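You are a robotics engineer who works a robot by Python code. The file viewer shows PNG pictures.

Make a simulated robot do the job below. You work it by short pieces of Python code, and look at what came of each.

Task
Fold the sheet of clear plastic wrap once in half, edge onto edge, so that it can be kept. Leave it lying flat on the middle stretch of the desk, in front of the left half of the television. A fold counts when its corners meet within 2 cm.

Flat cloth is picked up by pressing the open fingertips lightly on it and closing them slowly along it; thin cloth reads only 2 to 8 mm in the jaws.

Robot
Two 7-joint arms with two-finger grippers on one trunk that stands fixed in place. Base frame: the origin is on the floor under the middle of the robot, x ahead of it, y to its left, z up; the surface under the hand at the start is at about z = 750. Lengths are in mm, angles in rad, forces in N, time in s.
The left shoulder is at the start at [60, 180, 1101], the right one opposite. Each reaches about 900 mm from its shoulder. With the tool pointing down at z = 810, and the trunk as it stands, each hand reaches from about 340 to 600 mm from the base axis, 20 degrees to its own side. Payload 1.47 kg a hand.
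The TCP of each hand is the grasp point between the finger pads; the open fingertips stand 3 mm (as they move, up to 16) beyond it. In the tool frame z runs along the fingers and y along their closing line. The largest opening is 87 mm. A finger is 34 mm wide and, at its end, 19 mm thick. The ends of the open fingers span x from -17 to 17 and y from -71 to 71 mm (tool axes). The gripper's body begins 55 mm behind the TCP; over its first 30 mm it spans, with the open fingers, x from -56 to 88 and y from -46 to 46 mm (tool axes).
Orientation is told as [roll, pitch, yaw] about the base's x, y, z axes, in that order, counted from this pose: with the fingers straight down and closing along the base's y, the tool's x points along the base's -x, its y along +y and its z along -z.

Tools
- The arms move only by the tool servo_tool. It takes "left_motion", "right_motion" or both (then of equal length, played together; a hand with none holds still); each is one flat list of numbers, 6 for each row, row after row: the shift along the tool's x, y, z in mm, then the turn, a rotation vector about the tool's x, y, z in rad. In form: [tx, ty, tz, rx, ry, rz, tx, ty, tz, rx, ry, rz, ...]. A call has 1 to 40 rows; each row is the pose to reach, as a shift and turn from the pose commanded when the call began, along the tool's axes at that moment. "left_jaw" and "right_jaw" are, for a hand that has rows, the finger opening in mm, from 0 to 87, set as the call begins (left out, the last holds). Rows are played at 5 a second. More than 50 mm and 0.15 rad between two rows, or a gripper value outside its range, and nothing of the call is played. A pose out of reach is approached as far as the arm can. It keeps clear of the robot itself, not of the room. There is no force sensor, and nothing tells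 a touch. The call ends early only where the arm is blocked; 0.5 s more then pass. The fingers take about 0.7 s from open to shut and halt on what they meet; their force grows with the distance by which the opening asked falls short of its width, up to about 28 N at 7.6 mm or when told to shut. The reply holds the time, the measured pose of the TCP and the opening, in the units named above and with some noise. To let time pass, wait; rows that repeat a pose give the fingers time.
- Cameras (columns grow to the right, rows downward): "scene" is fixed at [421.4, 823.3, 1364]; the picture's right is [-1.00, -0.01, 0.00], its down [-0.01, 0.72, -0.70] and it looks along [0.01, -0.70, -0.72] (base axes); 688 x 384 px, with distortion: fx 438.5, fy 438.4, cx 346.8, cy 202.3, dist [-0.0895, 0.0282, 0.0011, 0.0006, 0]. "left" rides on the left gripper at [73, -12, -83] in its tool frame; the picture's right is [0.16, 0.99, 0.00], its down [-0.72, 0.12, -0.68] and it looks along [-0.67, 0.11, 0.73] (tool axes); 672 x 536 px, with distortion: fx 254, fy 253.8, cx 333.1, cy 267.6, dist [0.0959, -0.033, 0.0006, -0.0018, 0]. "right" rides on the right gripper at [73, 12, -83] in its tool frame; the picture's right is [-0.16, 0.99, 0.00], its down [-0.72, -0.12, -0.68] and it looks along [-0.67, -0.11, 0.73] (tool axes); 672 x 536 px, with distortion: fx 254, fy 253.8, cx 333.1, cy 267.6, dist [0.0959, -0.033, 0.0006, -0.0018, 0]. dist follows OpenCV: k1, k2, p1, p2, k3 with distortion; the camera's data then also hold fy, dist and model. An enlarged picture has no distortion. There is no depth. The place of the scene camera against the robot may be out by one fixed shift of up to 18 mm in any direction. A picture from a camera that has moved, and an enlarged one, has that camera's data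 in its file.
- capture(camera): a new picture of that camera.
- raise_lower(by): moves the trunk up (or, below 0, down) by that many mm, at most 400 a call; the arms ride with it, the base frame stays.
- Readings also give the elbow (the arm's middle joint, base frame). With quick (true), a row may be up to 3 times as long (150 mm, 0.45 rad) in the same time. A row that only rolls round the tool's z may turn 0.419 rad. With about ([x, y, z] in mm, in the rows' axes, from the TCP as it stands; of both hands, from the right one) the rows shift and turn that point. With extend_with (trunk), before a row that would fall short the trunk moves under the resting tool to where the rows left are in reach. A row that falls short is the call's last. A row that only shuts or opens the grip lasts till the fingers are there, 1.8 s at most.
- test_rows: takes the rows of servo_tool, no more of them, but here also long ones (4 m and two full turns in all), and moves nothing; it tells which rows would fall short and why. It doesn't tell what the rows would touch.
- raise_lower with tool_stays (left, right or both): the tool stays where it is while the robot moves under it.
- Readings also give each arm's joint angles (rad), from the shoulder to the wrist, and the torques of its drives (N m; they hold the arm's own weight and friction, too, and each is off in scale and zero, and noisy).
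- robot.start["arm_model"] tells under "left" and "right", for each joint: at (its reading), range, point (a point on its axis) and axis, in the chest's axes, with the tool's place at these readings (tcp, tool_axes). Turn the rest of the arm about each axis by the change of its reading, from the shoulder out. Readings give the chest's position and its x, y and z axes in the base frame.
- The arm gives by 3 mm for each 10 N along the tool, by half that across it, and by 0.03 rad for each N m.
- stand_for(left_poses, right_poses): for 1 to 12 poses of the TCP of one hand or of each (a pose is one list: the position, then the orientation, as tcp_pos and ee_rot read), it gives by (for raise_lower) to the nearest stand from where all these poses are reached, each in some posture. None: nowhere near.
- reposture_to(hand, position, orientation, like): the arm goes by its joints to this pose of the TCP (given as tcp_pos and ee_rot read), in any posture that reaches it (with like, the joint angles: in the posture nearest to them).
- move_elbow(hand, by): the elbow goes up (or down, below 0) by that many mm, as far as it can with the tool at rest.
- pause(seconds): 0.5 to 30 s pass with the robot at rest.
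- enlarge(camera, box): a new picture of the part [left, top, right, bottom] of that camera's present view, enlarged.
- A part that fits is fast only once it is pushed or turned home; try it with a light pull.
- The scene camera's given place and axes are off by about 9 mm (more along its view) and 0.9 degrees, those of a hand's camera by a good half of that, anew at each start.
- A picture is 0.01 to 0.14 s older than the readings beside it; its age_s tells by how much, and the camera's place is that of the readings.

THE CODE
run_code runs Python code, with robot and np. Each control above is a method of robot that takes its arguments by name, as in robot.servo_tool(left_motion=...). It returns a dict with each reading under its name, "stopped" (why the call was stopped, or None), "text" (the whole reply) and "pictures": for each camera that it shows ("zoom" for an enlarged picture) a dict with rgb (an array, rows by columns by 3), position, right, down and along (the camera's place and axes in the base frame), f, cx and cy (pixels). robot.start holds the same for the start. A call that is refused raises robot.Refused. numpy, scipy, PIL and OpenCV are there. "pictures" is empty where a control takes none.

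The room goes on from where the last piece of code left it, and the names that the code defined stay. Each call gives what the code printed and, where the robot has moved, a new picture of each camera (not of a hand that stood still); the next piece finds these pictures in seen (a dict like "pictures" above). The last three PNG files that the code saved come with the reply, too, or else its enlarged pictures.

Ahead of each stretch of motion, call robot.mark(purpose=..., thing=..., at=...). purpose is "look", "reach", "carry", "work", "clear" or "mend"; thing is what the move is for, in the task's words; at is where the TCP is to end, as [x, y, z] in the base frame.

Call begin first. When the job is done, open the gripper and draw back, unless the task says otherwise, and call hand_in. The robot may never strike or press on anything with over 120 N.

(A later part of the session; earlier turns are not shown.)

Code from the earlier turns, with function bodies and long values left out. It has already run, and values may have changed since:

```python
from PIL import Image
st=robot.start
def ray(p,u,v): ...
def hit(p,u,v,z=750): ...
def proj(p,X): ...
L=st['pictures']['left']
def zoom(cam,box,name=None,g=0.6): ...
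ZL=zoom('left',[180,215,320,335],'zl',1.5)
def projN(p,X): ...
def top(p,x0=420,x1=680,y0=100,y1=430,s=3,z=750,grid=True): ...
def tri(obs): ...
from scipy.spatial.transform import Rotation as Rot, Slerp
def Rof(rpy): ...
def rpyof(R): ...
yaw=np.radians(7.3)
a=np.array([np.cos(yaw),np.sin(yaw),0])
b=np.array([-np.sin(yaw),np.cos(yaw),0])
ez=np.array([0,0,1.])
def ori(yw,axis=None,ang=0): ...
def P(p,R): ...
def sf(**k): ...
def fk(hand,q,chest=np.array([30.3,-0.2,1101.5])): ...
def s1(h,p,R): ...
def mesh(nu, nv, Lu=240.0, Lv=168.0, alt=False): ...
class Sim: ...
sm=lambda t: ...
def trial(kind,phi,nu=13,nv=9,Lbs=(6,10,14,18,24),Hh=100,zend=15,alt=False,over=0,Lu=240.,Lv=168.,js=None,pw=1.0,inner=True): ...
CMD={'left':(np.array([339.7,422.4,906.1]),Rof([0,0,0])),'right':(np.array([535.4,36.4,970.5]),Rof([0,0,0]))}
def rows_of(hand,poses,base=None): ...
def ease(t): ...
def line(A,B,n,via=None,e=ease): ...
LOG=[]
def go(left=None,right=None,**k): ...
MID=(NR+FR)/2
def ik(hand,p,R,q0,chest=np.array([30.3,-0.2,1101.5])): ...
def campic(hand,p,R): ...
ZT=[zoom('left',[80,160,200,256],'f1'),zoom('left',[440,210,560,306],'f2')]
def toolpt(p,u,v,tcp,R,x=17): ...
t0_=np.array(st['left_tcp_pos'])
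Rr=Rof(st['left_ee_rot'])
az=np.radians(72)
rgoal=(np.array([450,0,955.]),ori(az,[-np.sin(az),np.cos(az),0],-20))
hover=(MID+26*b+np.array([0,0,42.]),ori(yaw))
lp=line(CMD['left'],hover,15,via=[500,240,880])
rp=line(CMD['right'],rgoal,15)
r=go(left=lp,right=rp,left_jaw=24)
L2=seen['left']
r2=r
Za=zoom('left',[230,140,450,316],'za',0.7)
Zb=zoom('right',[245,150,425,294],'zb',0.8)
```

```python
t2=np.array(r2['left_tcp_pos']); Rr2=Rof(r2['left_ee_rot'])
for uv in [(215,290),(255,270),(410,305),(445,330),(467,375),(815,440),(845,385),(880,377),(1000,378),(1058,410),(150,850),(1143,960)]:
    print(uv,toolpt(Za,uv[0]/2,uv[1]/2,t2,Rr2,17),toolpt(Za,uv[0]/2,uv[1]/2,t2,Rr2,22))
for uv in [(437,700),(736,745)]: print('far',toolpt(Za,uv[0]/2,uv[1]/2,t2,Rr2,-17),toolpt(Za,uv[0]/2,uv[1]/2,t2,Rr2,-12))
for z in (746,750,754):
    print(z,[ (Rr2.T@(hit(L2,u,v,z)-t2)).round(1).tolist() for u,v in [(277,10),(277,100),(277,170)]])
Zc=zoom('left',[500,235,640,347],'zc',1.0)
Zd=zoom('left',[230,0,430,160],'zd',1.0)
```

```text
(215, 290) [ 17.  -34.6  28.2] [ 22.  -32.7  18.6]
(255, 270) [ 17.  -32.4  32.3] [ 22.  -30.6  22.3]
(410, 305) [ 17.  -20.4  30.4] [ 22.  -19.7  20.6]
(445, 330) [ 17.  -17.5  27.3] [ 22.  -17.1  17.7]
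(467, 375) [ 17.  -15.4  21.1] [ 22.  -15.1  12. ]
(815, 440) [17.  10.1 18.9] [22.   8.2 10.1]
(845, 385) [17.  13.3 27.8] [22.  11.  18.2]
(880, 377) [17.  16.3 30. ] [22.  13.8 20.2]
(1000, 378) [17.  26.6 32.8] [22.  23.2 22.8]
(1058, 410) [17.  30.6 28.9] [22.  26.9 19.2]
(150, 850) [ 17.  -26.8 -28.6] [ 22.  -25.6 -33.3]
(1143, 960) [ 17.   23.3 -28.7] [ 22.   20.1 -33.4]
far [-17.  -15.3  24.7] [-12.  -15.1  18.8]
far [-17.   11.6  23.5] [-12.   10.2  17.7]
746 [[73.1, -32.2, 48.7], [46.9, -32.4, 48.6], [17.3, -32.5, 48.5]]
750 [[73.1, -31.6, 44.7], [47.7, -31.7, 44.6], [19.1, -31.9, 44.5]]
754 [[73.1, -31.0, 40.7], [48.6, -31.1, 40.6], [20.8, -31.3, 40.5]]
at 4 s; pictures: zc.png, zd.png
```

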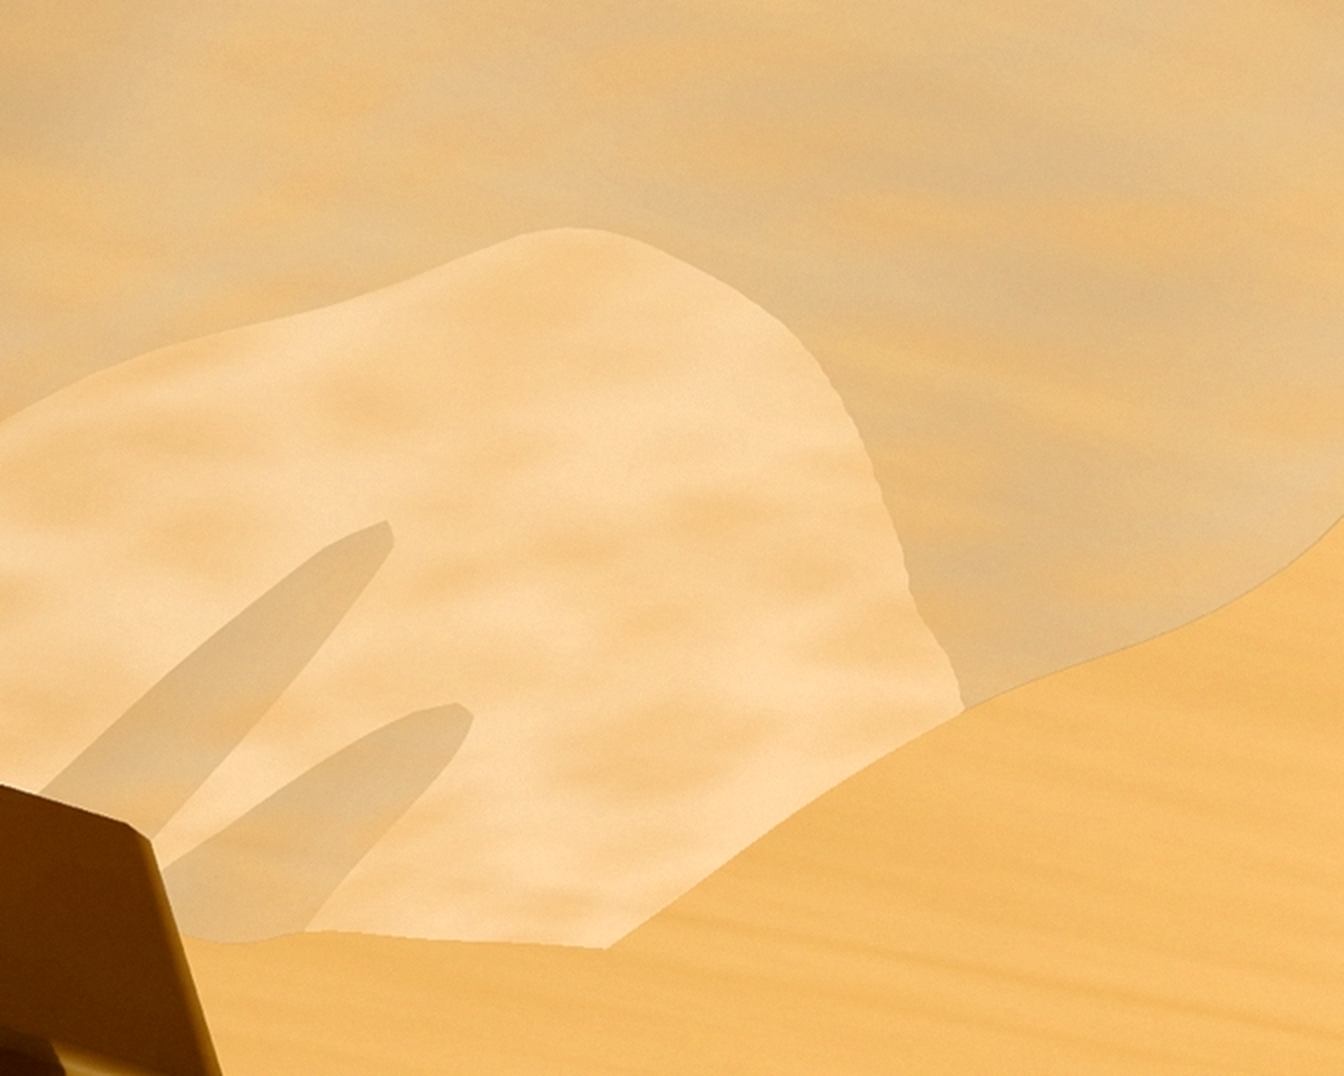

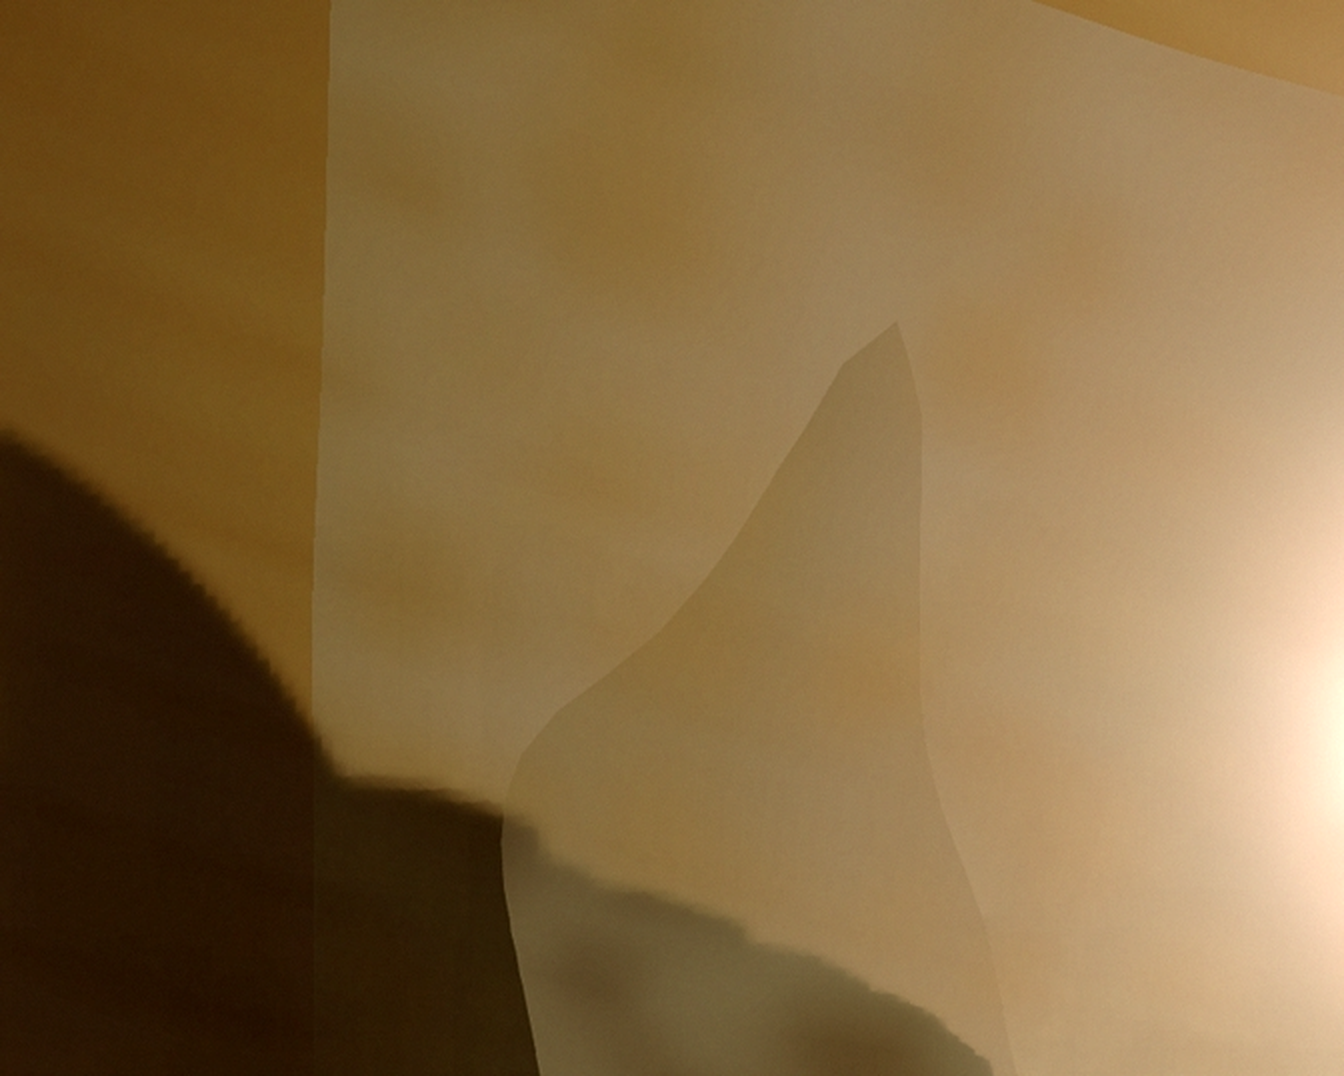

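```python
def trial_c(phi=50,nu=13,nv=9,Lbs=(6,9,12,16,22),alt=False,js=None,k=2,H=135,Lu=240.,Lv=168.,drag=30):
    s=Sim(nu,nv,Lbs,Lu,Lv,alt); I=lambda i,j:i*nv+j; m=nu//2; du=Lu/(nu-1)
    if js is None: js=[j for j in range(nv) if abs(s.X0[j,1])<=22]
    idx=[];tg=[];up=[];grp=[]
    for j in js:
        c=s.X0[I(m,j)]
        idx+=[I(m-k+1,j),I(m+k-1,j)]; tg+=[c+[-2,0,0],c+[2,0,0]]; up+=[I(m,j)]; grp+=[I(i,j) for i in range(m-k+1,m+k)]
    x0=s.x[idx].copy(); tg=np.array(tg)[:,None,:]
    s.run(0.6,idx,lambda t:x0+(tg-x0)*sm(t),up)
    c0=np.array([Lu/2,0,0]); rel=s.x[grp]-c0; Hh=H-(k-1)*du
    def mk(c,an):
        R=np.array([[np.cos(an),0,np.sin(an)],[0,1,0],[-np.sin(an),0,np.cos(an)]]); y=c+rel@R.T; y[...,2]=np.maximum(y[...,2],0); return y
    s.run(1.2,grp,lambda t:mk(c0+[50*sm(t),0,Hh*sm(t)],0)); s.run(0.3,grp,lambda t:mk(c0+[50,0,Hh],0)); im1=s.draw(1.0)
    s.run(1.8,grp,lambda t:mk(c0+[50-(100+drag)*sm(t),0,Hh+(12-Hh)*sm(t)**1.3],-np.radians(phi)*sm(t))); s.run(0.7)
    e=s.err(); print('centre',nu,alt,js,'c1',e[0],'c2',e[1],'h',e[2]); return s,im1
ims=[]
s,i1=trial_c(); ims+=[i1,s.draw(1.0)]
s,i1=trial_c(nu=21,nv=15,k=3); ims+=[i1,s.draw(1.0)]
s,i1=trial_c(js=[0,1,6,7]); ims+=[s.draw(1.0)]
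Image.fromarray(np.vstack(ims)).save('sim.png')
```

```text
centre 13 False [3, 4, 5] c1 [28.5 40.6 44.1  0.8  0.2] c2 [30.  21.7  2.3  0.8  0.2] h [29.3 33.3 31.8  0.   0. ]
centre 21 False [6, 7, 8] c1 [21.1  5.5 32.1  2.3  1.4] c2 [40.7 64.4 86.5  0.2  1.6] h [22.2 25.4 40.  23.8  0. ]
centre 13 False [0, 1, 6, 7] c1 [0.1 0.1 0.1 0.1 0.2] c2 [0.1 0.1 0.1 0.1 0.2] h [0. 0. 0. 0. 0.]
at 4 s; pictures: sim.png
```

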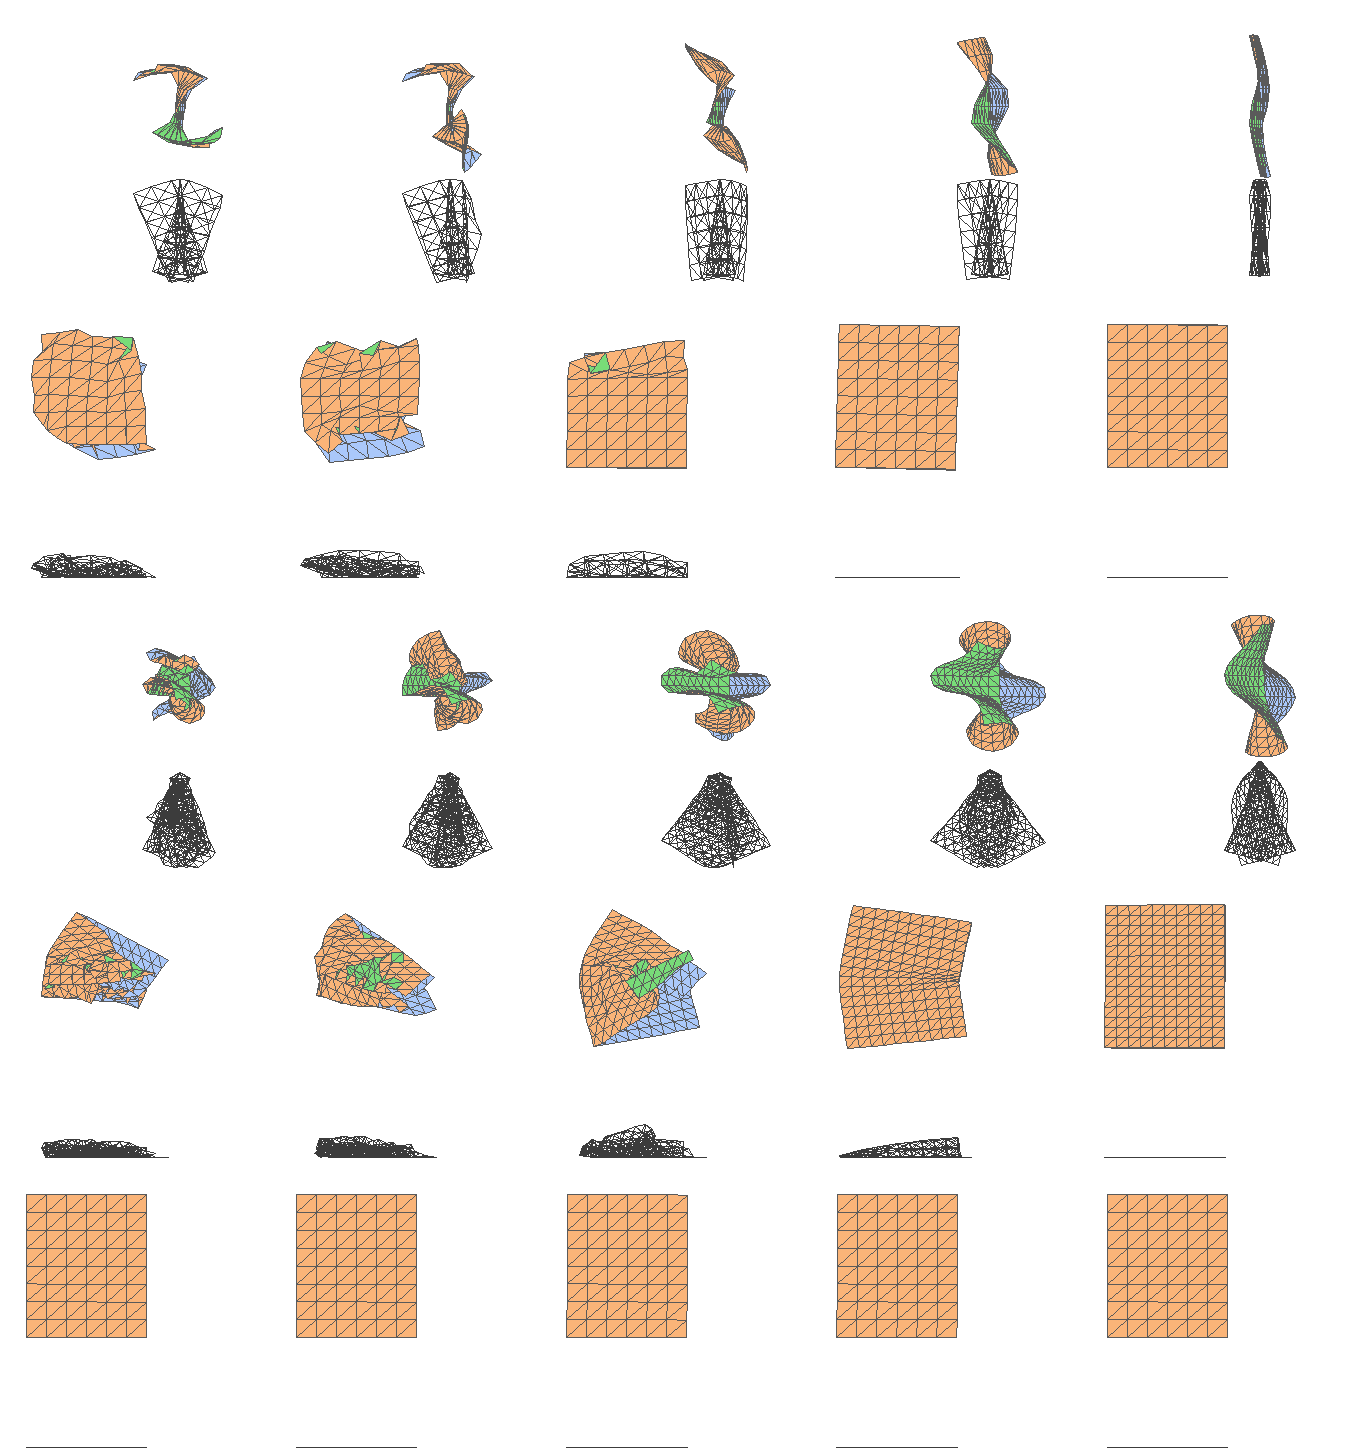

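```python
from scipy.spatial import cKDTree
def boxpts(lo,hi,d=6):
    g=np.meshgrid(*[np.linspace(l,h,max(2,int((h-l)/d)+1)) for l,h in zip(lo,hi)]); return np.stack([k.ravel() for k in g],1)
def cyl(r,z0,z1):
    t,z=np.meshgrid(np.linspace(0,2*np.pi,36),np.linspace(z0,z1,12)); return np.stack([r*np.cos(t).ravel(),r*np.sin(t).ravel(),z.ravel()],1)
def handpts(hand,p,R,half=50):
    s=-1 if hand=='left' else 1
    Pn=np.vstack([boxpts([-17,-half,-55],[17,half,14]),cyl(37,-55,-150),cyl(50,-150,-240),boxpts([-56,-25,-110],[-30,25,-60]),boxpts([58,s*14-22,-125],[100,s*14+22,-72]),boxpts([35,-15,-130],[70,15,-105])])
    return p+Pn@R.T
BAG=boxpts([592,-45,750],[800,86,1010],8); BAGT=cKDTree(BAG)
def clear(lp,rp):
    o=[]
    for l,r_ in zip(lp,rp):
        A=handpts('left',*l);B=handpts('right',*r_)
        o.append((cKDTree(A).query(B)[0].min(),BAGT.query(A)[0].min(),BAGT.query(B)[0].min(),A[:,2].min(),B[:,2].min()))
    return np.array(o)
print('FL',tri([(ZL,502,478),(Zc,303.5,474)]), hit(Zc,303.5,474))
C=np.array([541,267,752.])
SL,SR=15,22
def pair(c,tilt=0,dl=0,dr=0):
    T=Rot.from_rotvec(a*np.radians(tilt)).as_matrix()
    return (c+T@(60*a+dl*ez),T@ori(yaw,b,SL)),(c+T@(-60*a+dr*ez),T@ori(yaw,b,-SR))
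hl,hr=pair(C+38*ez)
lp=line(CMD['left'],hl,14,via=[575,235,815]); rp=line(CMD['right'],hr,14,via=[440,200,900])
print(clear(lp,rp))
more=[pair(C+16*ez),pair(C+40*b+90*ez),pair(C+110*b+130*ez),pair(C+70*b+80*ez,20),pair(C+5*b+25*ez,45)]
print(clear([m[0] for m in more],[m[1] for m in more]))
print(robot.test_rows(left_motion=rows_of('left',lp+[m[0] for m in more]),right_motion=rows_of('right',rp+[m[1] for m in more]))['text'])
for i in range(5):
    c=robot.capture(camera='scene'); print({k:v for k,v in c.items() if k in('left_tcp_pos','left_joint torques','text')})
```

```text
FL (array([612.2, 395.4, 749.9]), [0.5410341484520248, 0.5410341484522859]) [611.4 394.4 750. ]
[[101.6  46.1  88.3 780.5 934.6]
 [ 90.9  49.6  88.8 781.7 930.4]
 [ 75.5  55.5  89.5 783.6 923.2]
 [ 59.1  63.9  90.3 785.5 913.2]
 [ 43.3  73.7  90.9 787.  900.2]
 [ 29.6  84.2  95.8 787.7 884.6]
 [ 21.7  94.8 105.7 787.4 866.8]
 [ 13.7 104.9 117.6 786.  847.8]
 [ 12.9 113.9 128.6 783.5 828.4]
 [ 12.1 121.7 137.6 780.5 810. ]
 [ 11.  128.1 144.1 777.4 793.9]
 [ 14.6 132.7 148.4 774.6 781.4]
 [ 17.8 135.6 150.7 772.7 773.4]
 [ 18.8 136.6 151.4 772.1 770.7]]
[[ 18.8 136.6 151.5 750.1 748.7]
 [ 18.8 176.5 188.2 824.1 822.7]
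 [ 18.8 246.3 254.9 864.1 862.7]
 [ 18.8 141.9 202.  798.1 796.7]
 [ 18.8   1.8 115.6 729.  728. ]]
every row is in reach
{'text': 'taken'}
{'text': 'taken'}
{'text': 'taken'}
{'text': 'taken'}
{'text': 'taken'}
at 4 s; pictures: scene
```

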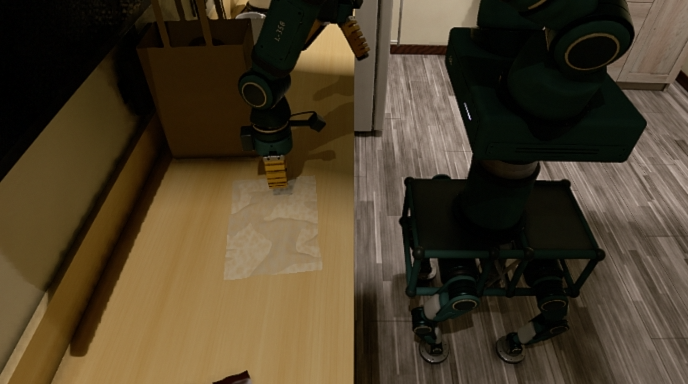

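```python
SL,SR=16,25
C=np.array([541,266,750.])
hl,hr=pair(C+40*ez)
lp=line(CMD['left'],hl,14,via=[590,225,815],e=lambda t:ease(min(1,t/0.8))); rp=line(CMD['right'],hr,14,via=[425,235,880])
cl=clear(lp,rp); print(cl.min(0),cl[:,0])
tr=robot.test_rows(left_motion=rows_of('left',lp),right_motion=rows_of('right',rp))['text']; print(tr)
if cl[:,0].min()>20 and 'every row' in tr:
    robot.mark(purpose='reach',thing='sheet of clear plastic wrap',at=[float(v) for v in hl[0]])
    r=go(left=lp,right=rp,left_jaw=44,right_jaw=44)
    print(r['text'])
```

```text
[ 24.6  46.2  88.6 771.9 770.1] [101.5  91.   77.7  64.7  53.   44.2  44.   43.   39.7  33.7  27.1  24.6
  24.6  24.8]
every row is in reach
left cmd [600.5 273.6 790. ] meas [600.2 272.6 789.6] rot [0.001, 0.28, 0.126] w 46.0 tq [-7.15, -24.63, 4.48, -5.03, 0.11, 0.12, 0.15]
right cmd [481.5 258.4 790. ] meas [482. 259. 789.] rot [-0.003, -0.433, 0.128] w 46.0 tq [-5.64, -24.26, -3.79, -4.82, -0.3, -0.25, -0.27]
t 7.8 stopped None chest [29.1, -0.1, 1100.9]
time_s: 7.8
left_tcp_pos: [600.2, 272.6, 789.6]
left_ee_rot: [0.001, 0.28, 0.126]
left_width: 46.0
left_joint angles: [0.367, 1.133, 0.25, 1.236, -0.667, 1.115, 0.34]
left_joint torques: [-7.15, -24.63, 4.48, -5.03, 0.11, 0.12, 0.15]
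left_elbow: [383.6, 330.6, 1175.7]
right_tcp_pos: [482.0, 259.0, 789.0]
right_ee_rot: [-0.003, -0.433, 0.128]
right_width: 46.0
right_joint angles: [-1.175, 1.463, -0.506, 1.491, -0.042, 0.258, 0.939]
right_joint torques: [-5.64, -24.26, -3.79, -4.82, -0.3, -0.25, -0.27]
right_elbow: [220.1, 126.0, 1222.1]
left joints allow a turn about the tool's z of: [3.491, 0.0]
right joints allow a turn about the tool's z of: [0.0, -4.887]
trunk travel left (down, up): [-100.0, 130.0]
chest position: [29.1, -0.1, 1100.9]
chest axes: [[1.0, 0.0, 0.0], [0.0, 1.0, 0.0], [0.0, 0.0, 1.0]]
at 8 s; pictures: scene, right, left
```

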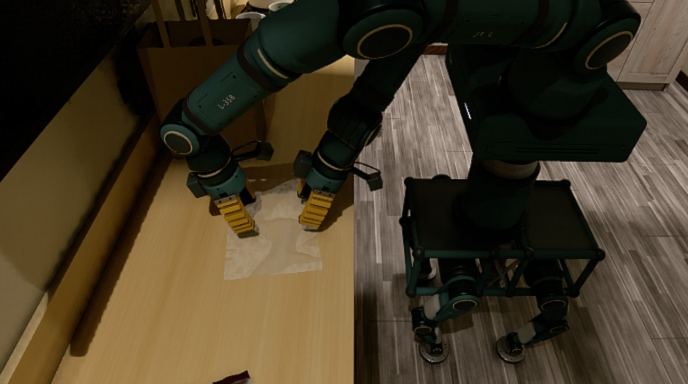

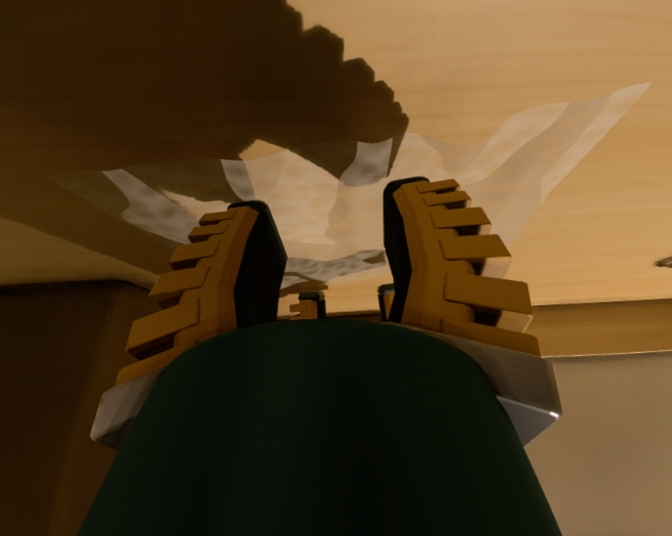

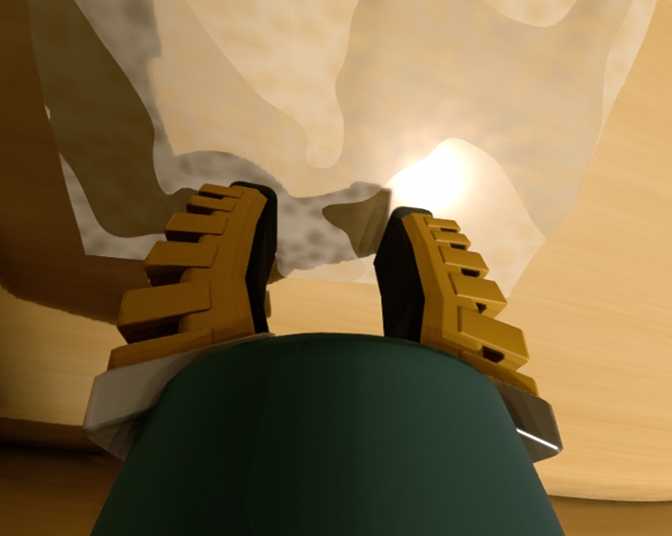

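```python
L3=seen['left'];R3=seen['right'];S3=seen['scene']; r3=r
Image.fromarray(np.hstack([top(L3,s=2.2),top(R3,s=2.2)])).save('t1.png')
def ab(X): X=np.array(X)-C; return np.array([X@a,X@b,X[2]])
print('left cam', [ab(hit(L3,u,v)) for u,v in [(84,254),(60,155),(29,10),(510,295),(545,238),(603,125),(655,10),(140,259),(330,280)]])
print('right cam',[ab(hit(R3,u,v)) for u,v in [(48,178),(651,82),(541,200),(330,148),(230,160)]])
for h,p,pts in [('left',L3,[(277,200),(391,215)]),('right',R3,[(268,207),(384,190)])]:
    print(h,[toolpt(p,u,v,np.array(r3[h+'_tcp_pos']),Rof(r3[h+'_ee_rot']),20) for u,v in pts])
Ze=zoom('right',[170,100,490,330],'ze',0.7)
Zf=zoom('scene',[205,170,345,285],'zf',0.7)
```

```text
left cam [array([  91.4, -129.5,    0. ]), array([  41. , -126.6,    0. ]), array([ -11.5, -124.4,    0. ]), array([ 87.9, 124.4,   0. ]), array([ 47.8, 126. ,   0. ]), array([ -9.4, 122.9,   0. ]), array([-54.3, 122.2,   0. ]), array([  90.9, -102.5,    0. ]), array([91.6,  5.4,  0. ])]
right cam [array([ -86.3, -114. ,    0. ]), array([-84.5, 115.8,   0. ]), array([-18.6, 117. ,   0. ]), array([-81. ,   5.1,   0. ]), array([-82.7, -37. ,   0. ])]
left [array([ 20. , -24. ,   9.5]), array([20. , 23.3, 10.5])]
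right [array([ 20. , -25.3,  14.9]), array([20. , 24.7, 15. ])]
at 8 s; pictures: t1.png, ze.png, zf.png
```

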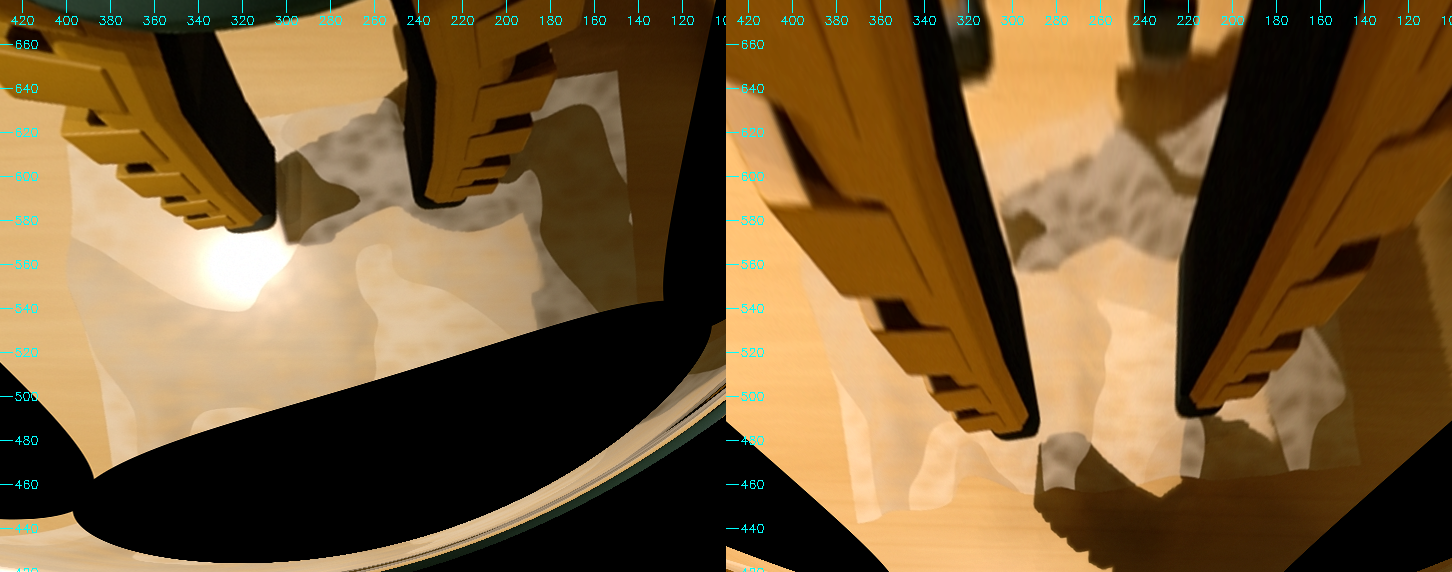

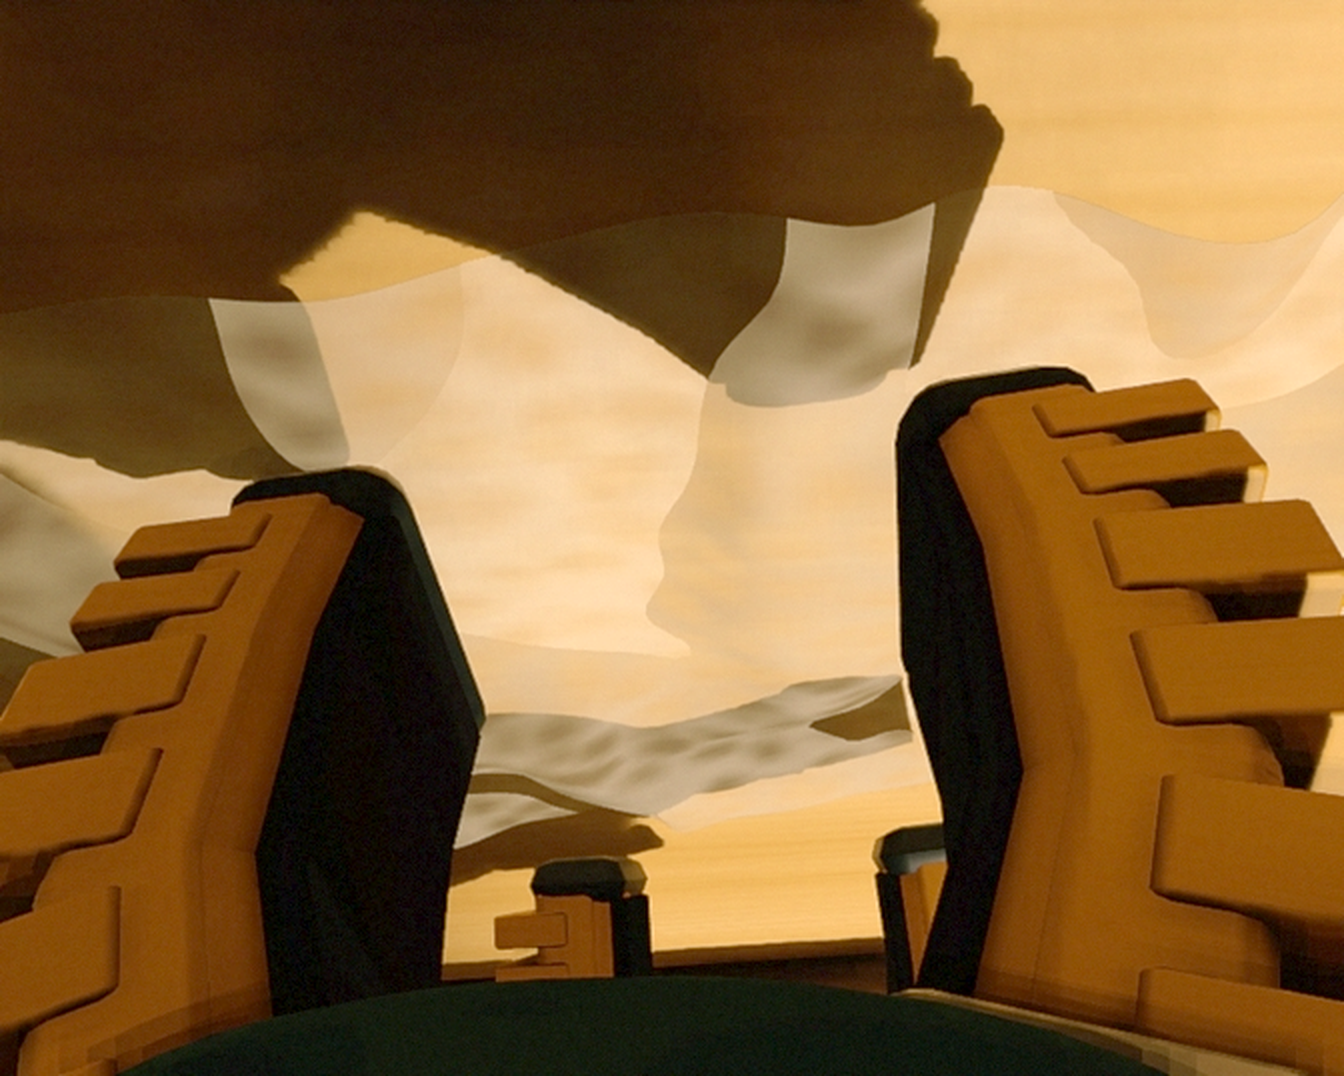

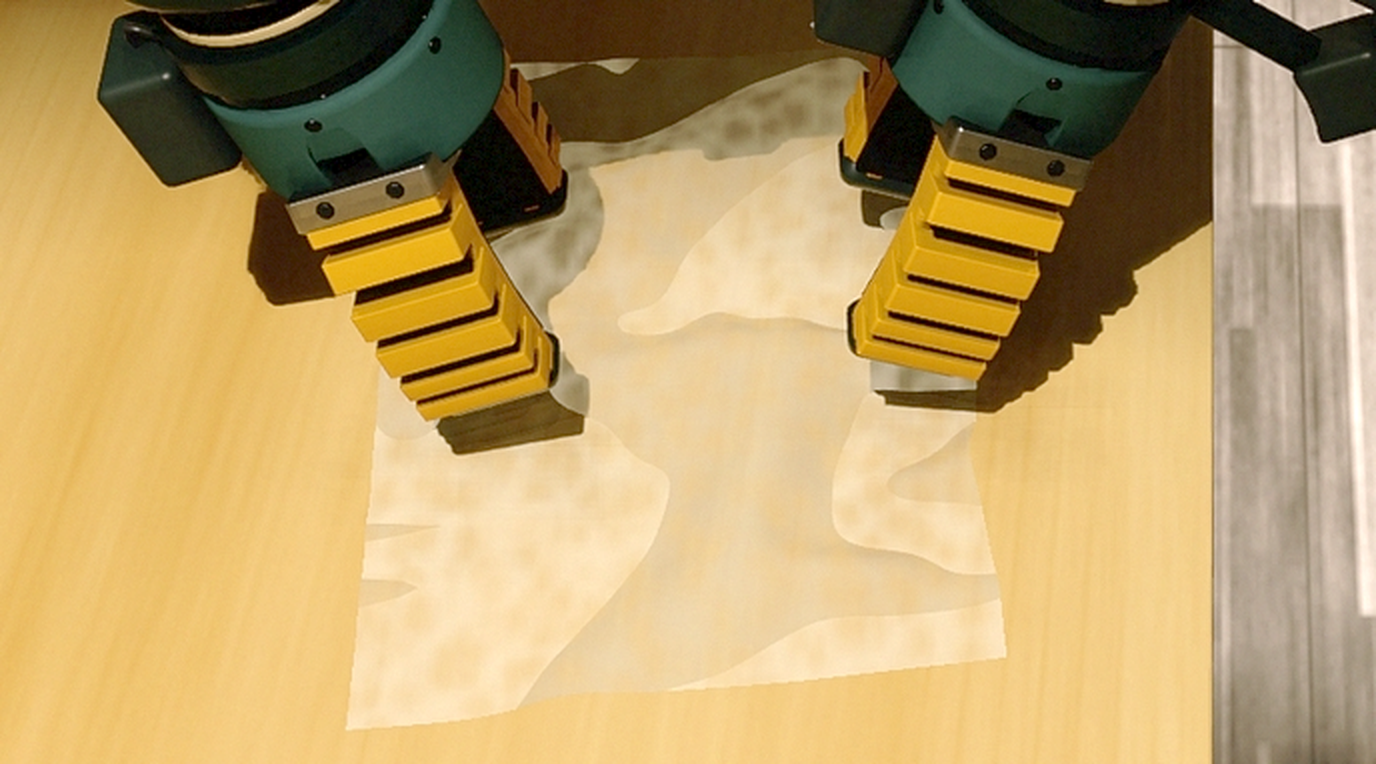

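```python
C=C+1.0*b
def down(zl,zr,n=3,**k):
    l,r_=pair(C,0,zl-750,zr-750)
    return go(left=line(CMD['left'],l,n),right=line(CMD['right'],r_,n),**k)
robot.mark(purpose='reach',thing='sheet of clear plastic wrap',at=[float(v) for v in pair(C+17*ez)[0][0]])
r=down(772,773,4)
Ze=zoom('right',[170,100,490,330],'ze',0.7)
Zf=zoom('scene',[205,170,345,285],'zf',0.7)
```

```text
left cmd [600.4 274.6 772. ] meas [600.1 274.9 770.6] rot [0.001, 0.28, 0.128] w 46.0 tq [-7.31, -24.12, 4.55, -4.38, 0.08, 0.08, 0.2]
right cmd [481.4 259.4 773. ] meas [482.  259.9 772.6] rot [-0.004, -0.432, 0.131] w 46.0 tq [-5.77, -23.56, -3.9, -4.69, -0.21, -0.38, -0.24]
t 8.9 stopped None chest [29.7, -0.6, 1098.9]
at 9 s; pictures: scene, right, left, ze.png, zf.png
```

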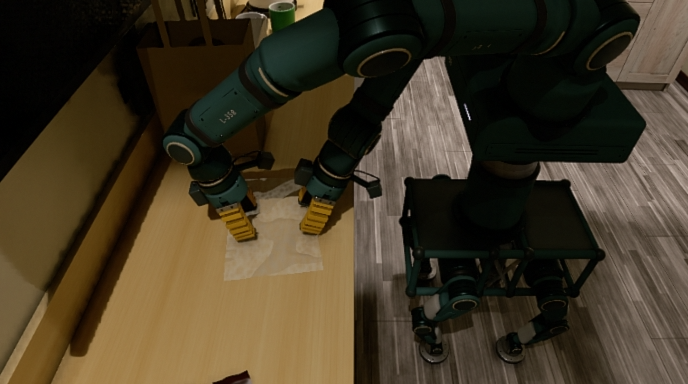

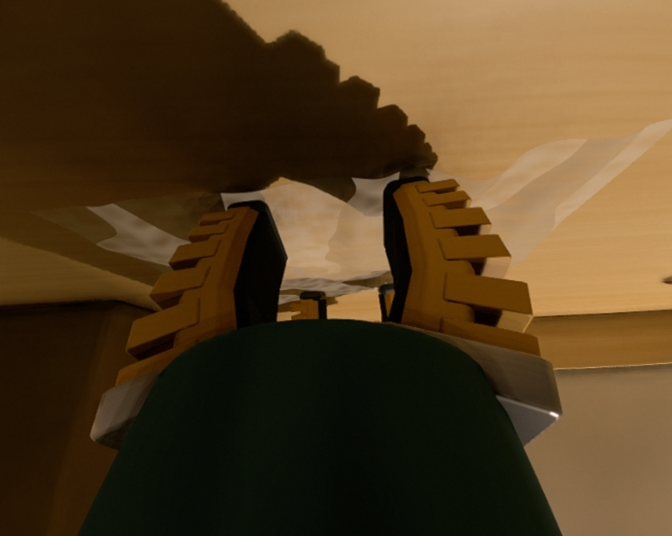

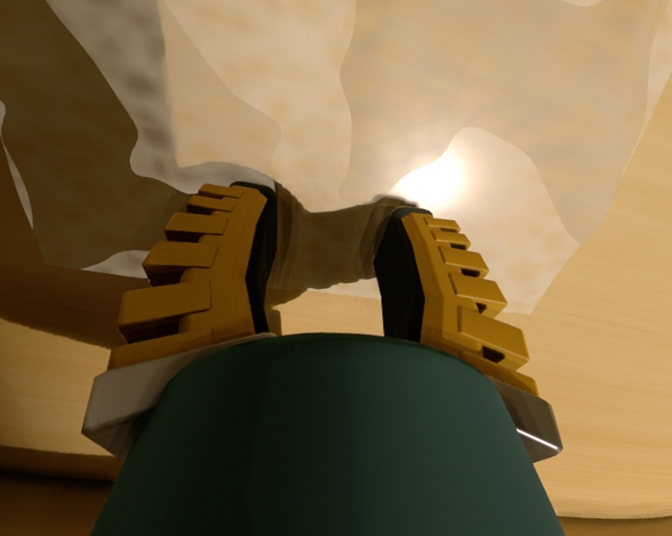

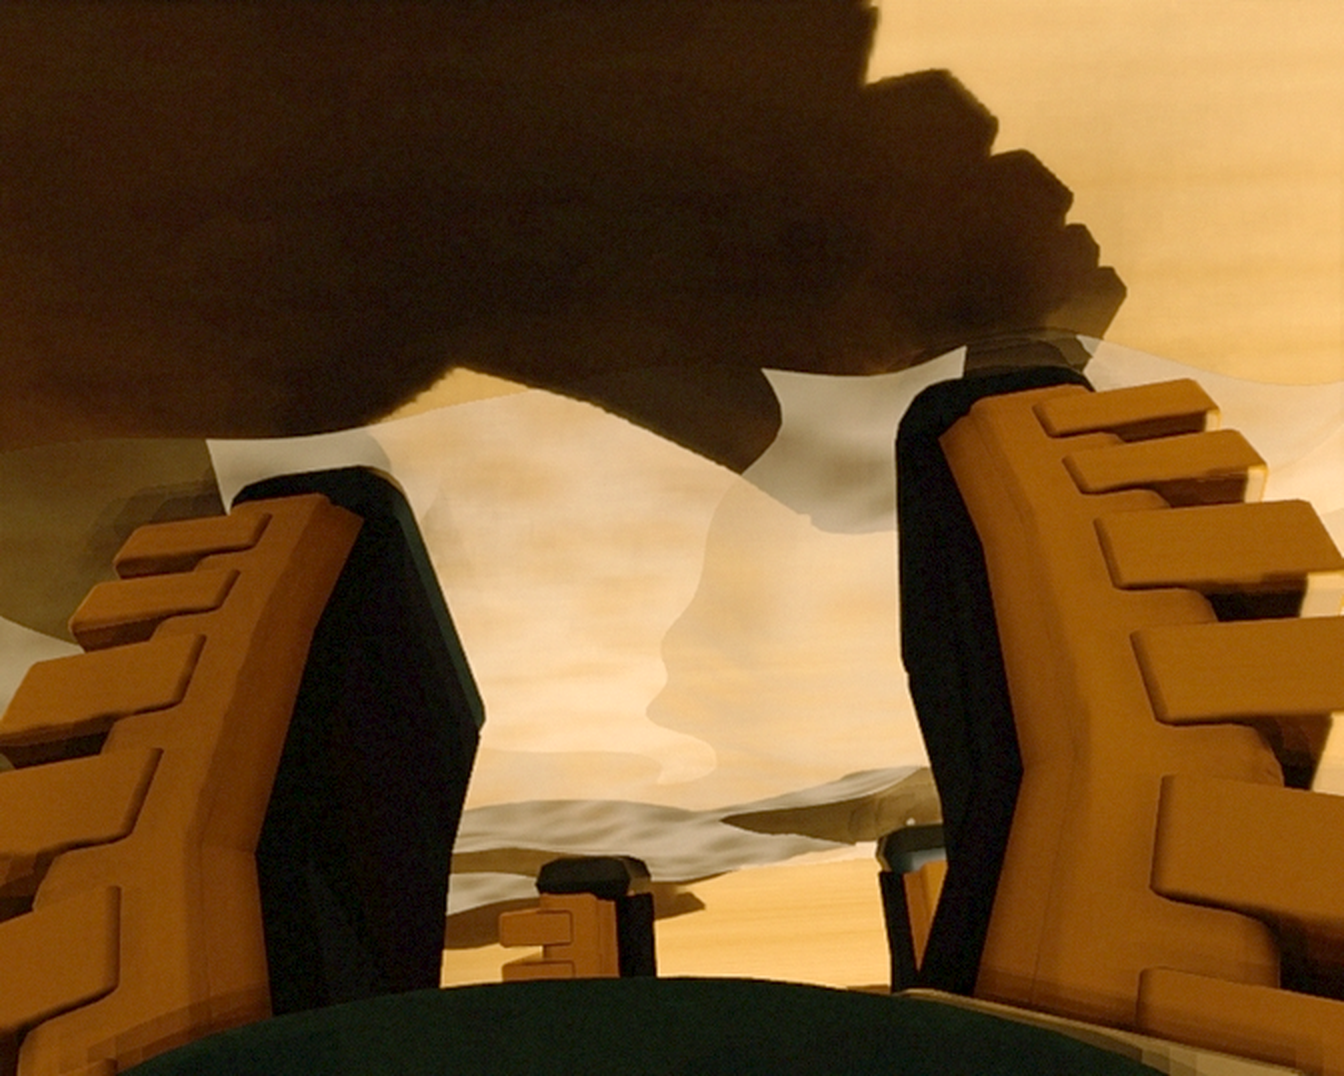

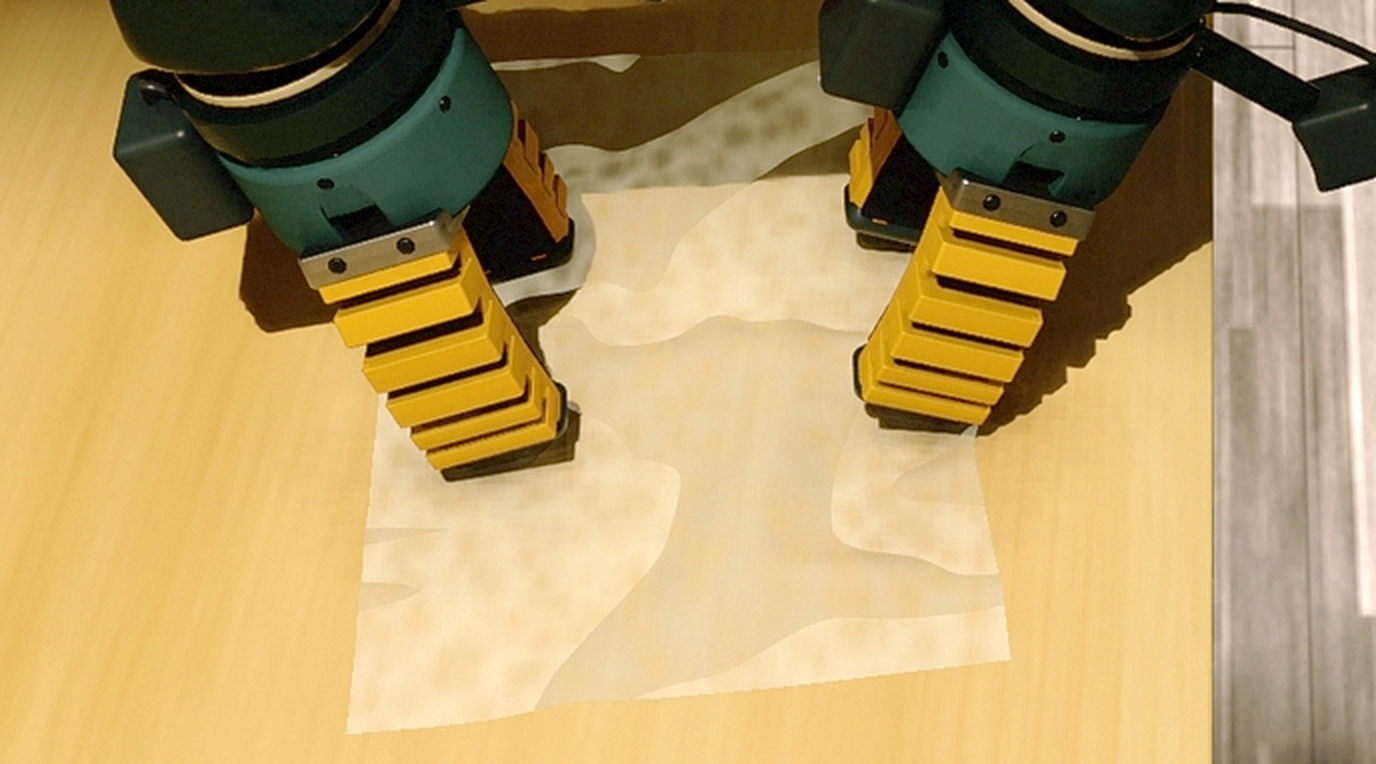

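```python
r=down(769,769.5,1)
```

```text
left cmd [600.4 274.6 769. ] meas [600.2 274.5 768.4] rot [0.001, 0.28, 0.128] w 46.0 tq [-7.05, -23.82, 4.35, -4.14, 0.13, 0.19, 0.21]
right cmd [481.4 259.4 769.5] meas [481.1 257.7 769.9] rot [-0.001, -0.433, 0.128] w 46.0 tq [-5.16, -22.77, -3.39, -3.68, -0.28, -0.22, -0.32]
t 9.5 stopped None chest [29.5, -0.5, 1099.0]
at 10 s; pictures: scene, right
```

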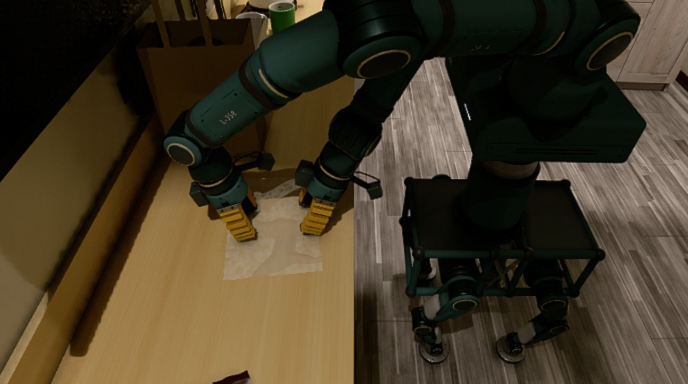

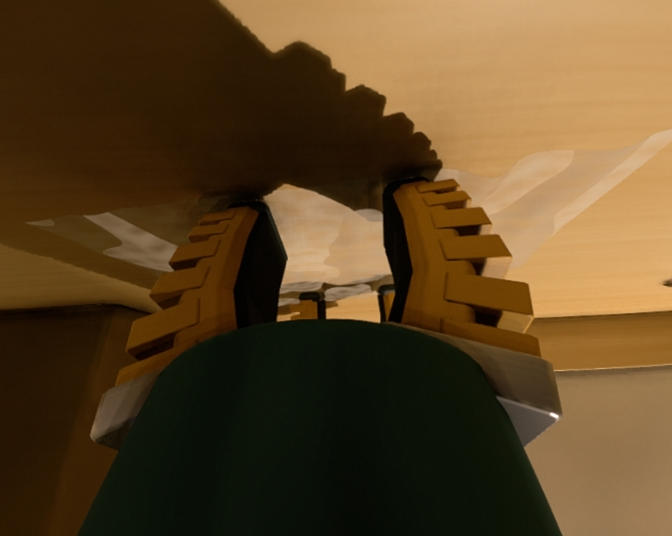

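```python
def force(h,r,ref):
    q=np.array(r[h+'_joint angles']); t,Rr,pts,axs=fk(h,q)
    J=np.cross(axs,t-pts); dt=np.array(r[h+'_joint torques'])-np.array(ref[h+'_joint torques'])
    return -(J[:,2]@dt)/(J[:,2]@J[:,2]), -np.linalg.lstsq(J,dt,rcond=None)[0]
REF=LOG[-2]
for h in('left','right'): print(h,force(h,LOG[-1],REF))
Ze=zoom('right',[170,100,490,330],'ze',0.7)
Zf=zoom('scene',[205,170,345,285],'zf',0.7)
Lc=robot.capture(camera='left')['pictures']['left']; Image.fromarray(Lc['rgb']).save('l.png')
```

```text
left (np.float64(0.0007673342478341388), array([ 0., -0.,  0.]))
right (np.float64(0.0020412656936864395), array([0., 0., 0.]))
at 10 s; pictures: ze.png, zf.png, l.png
```

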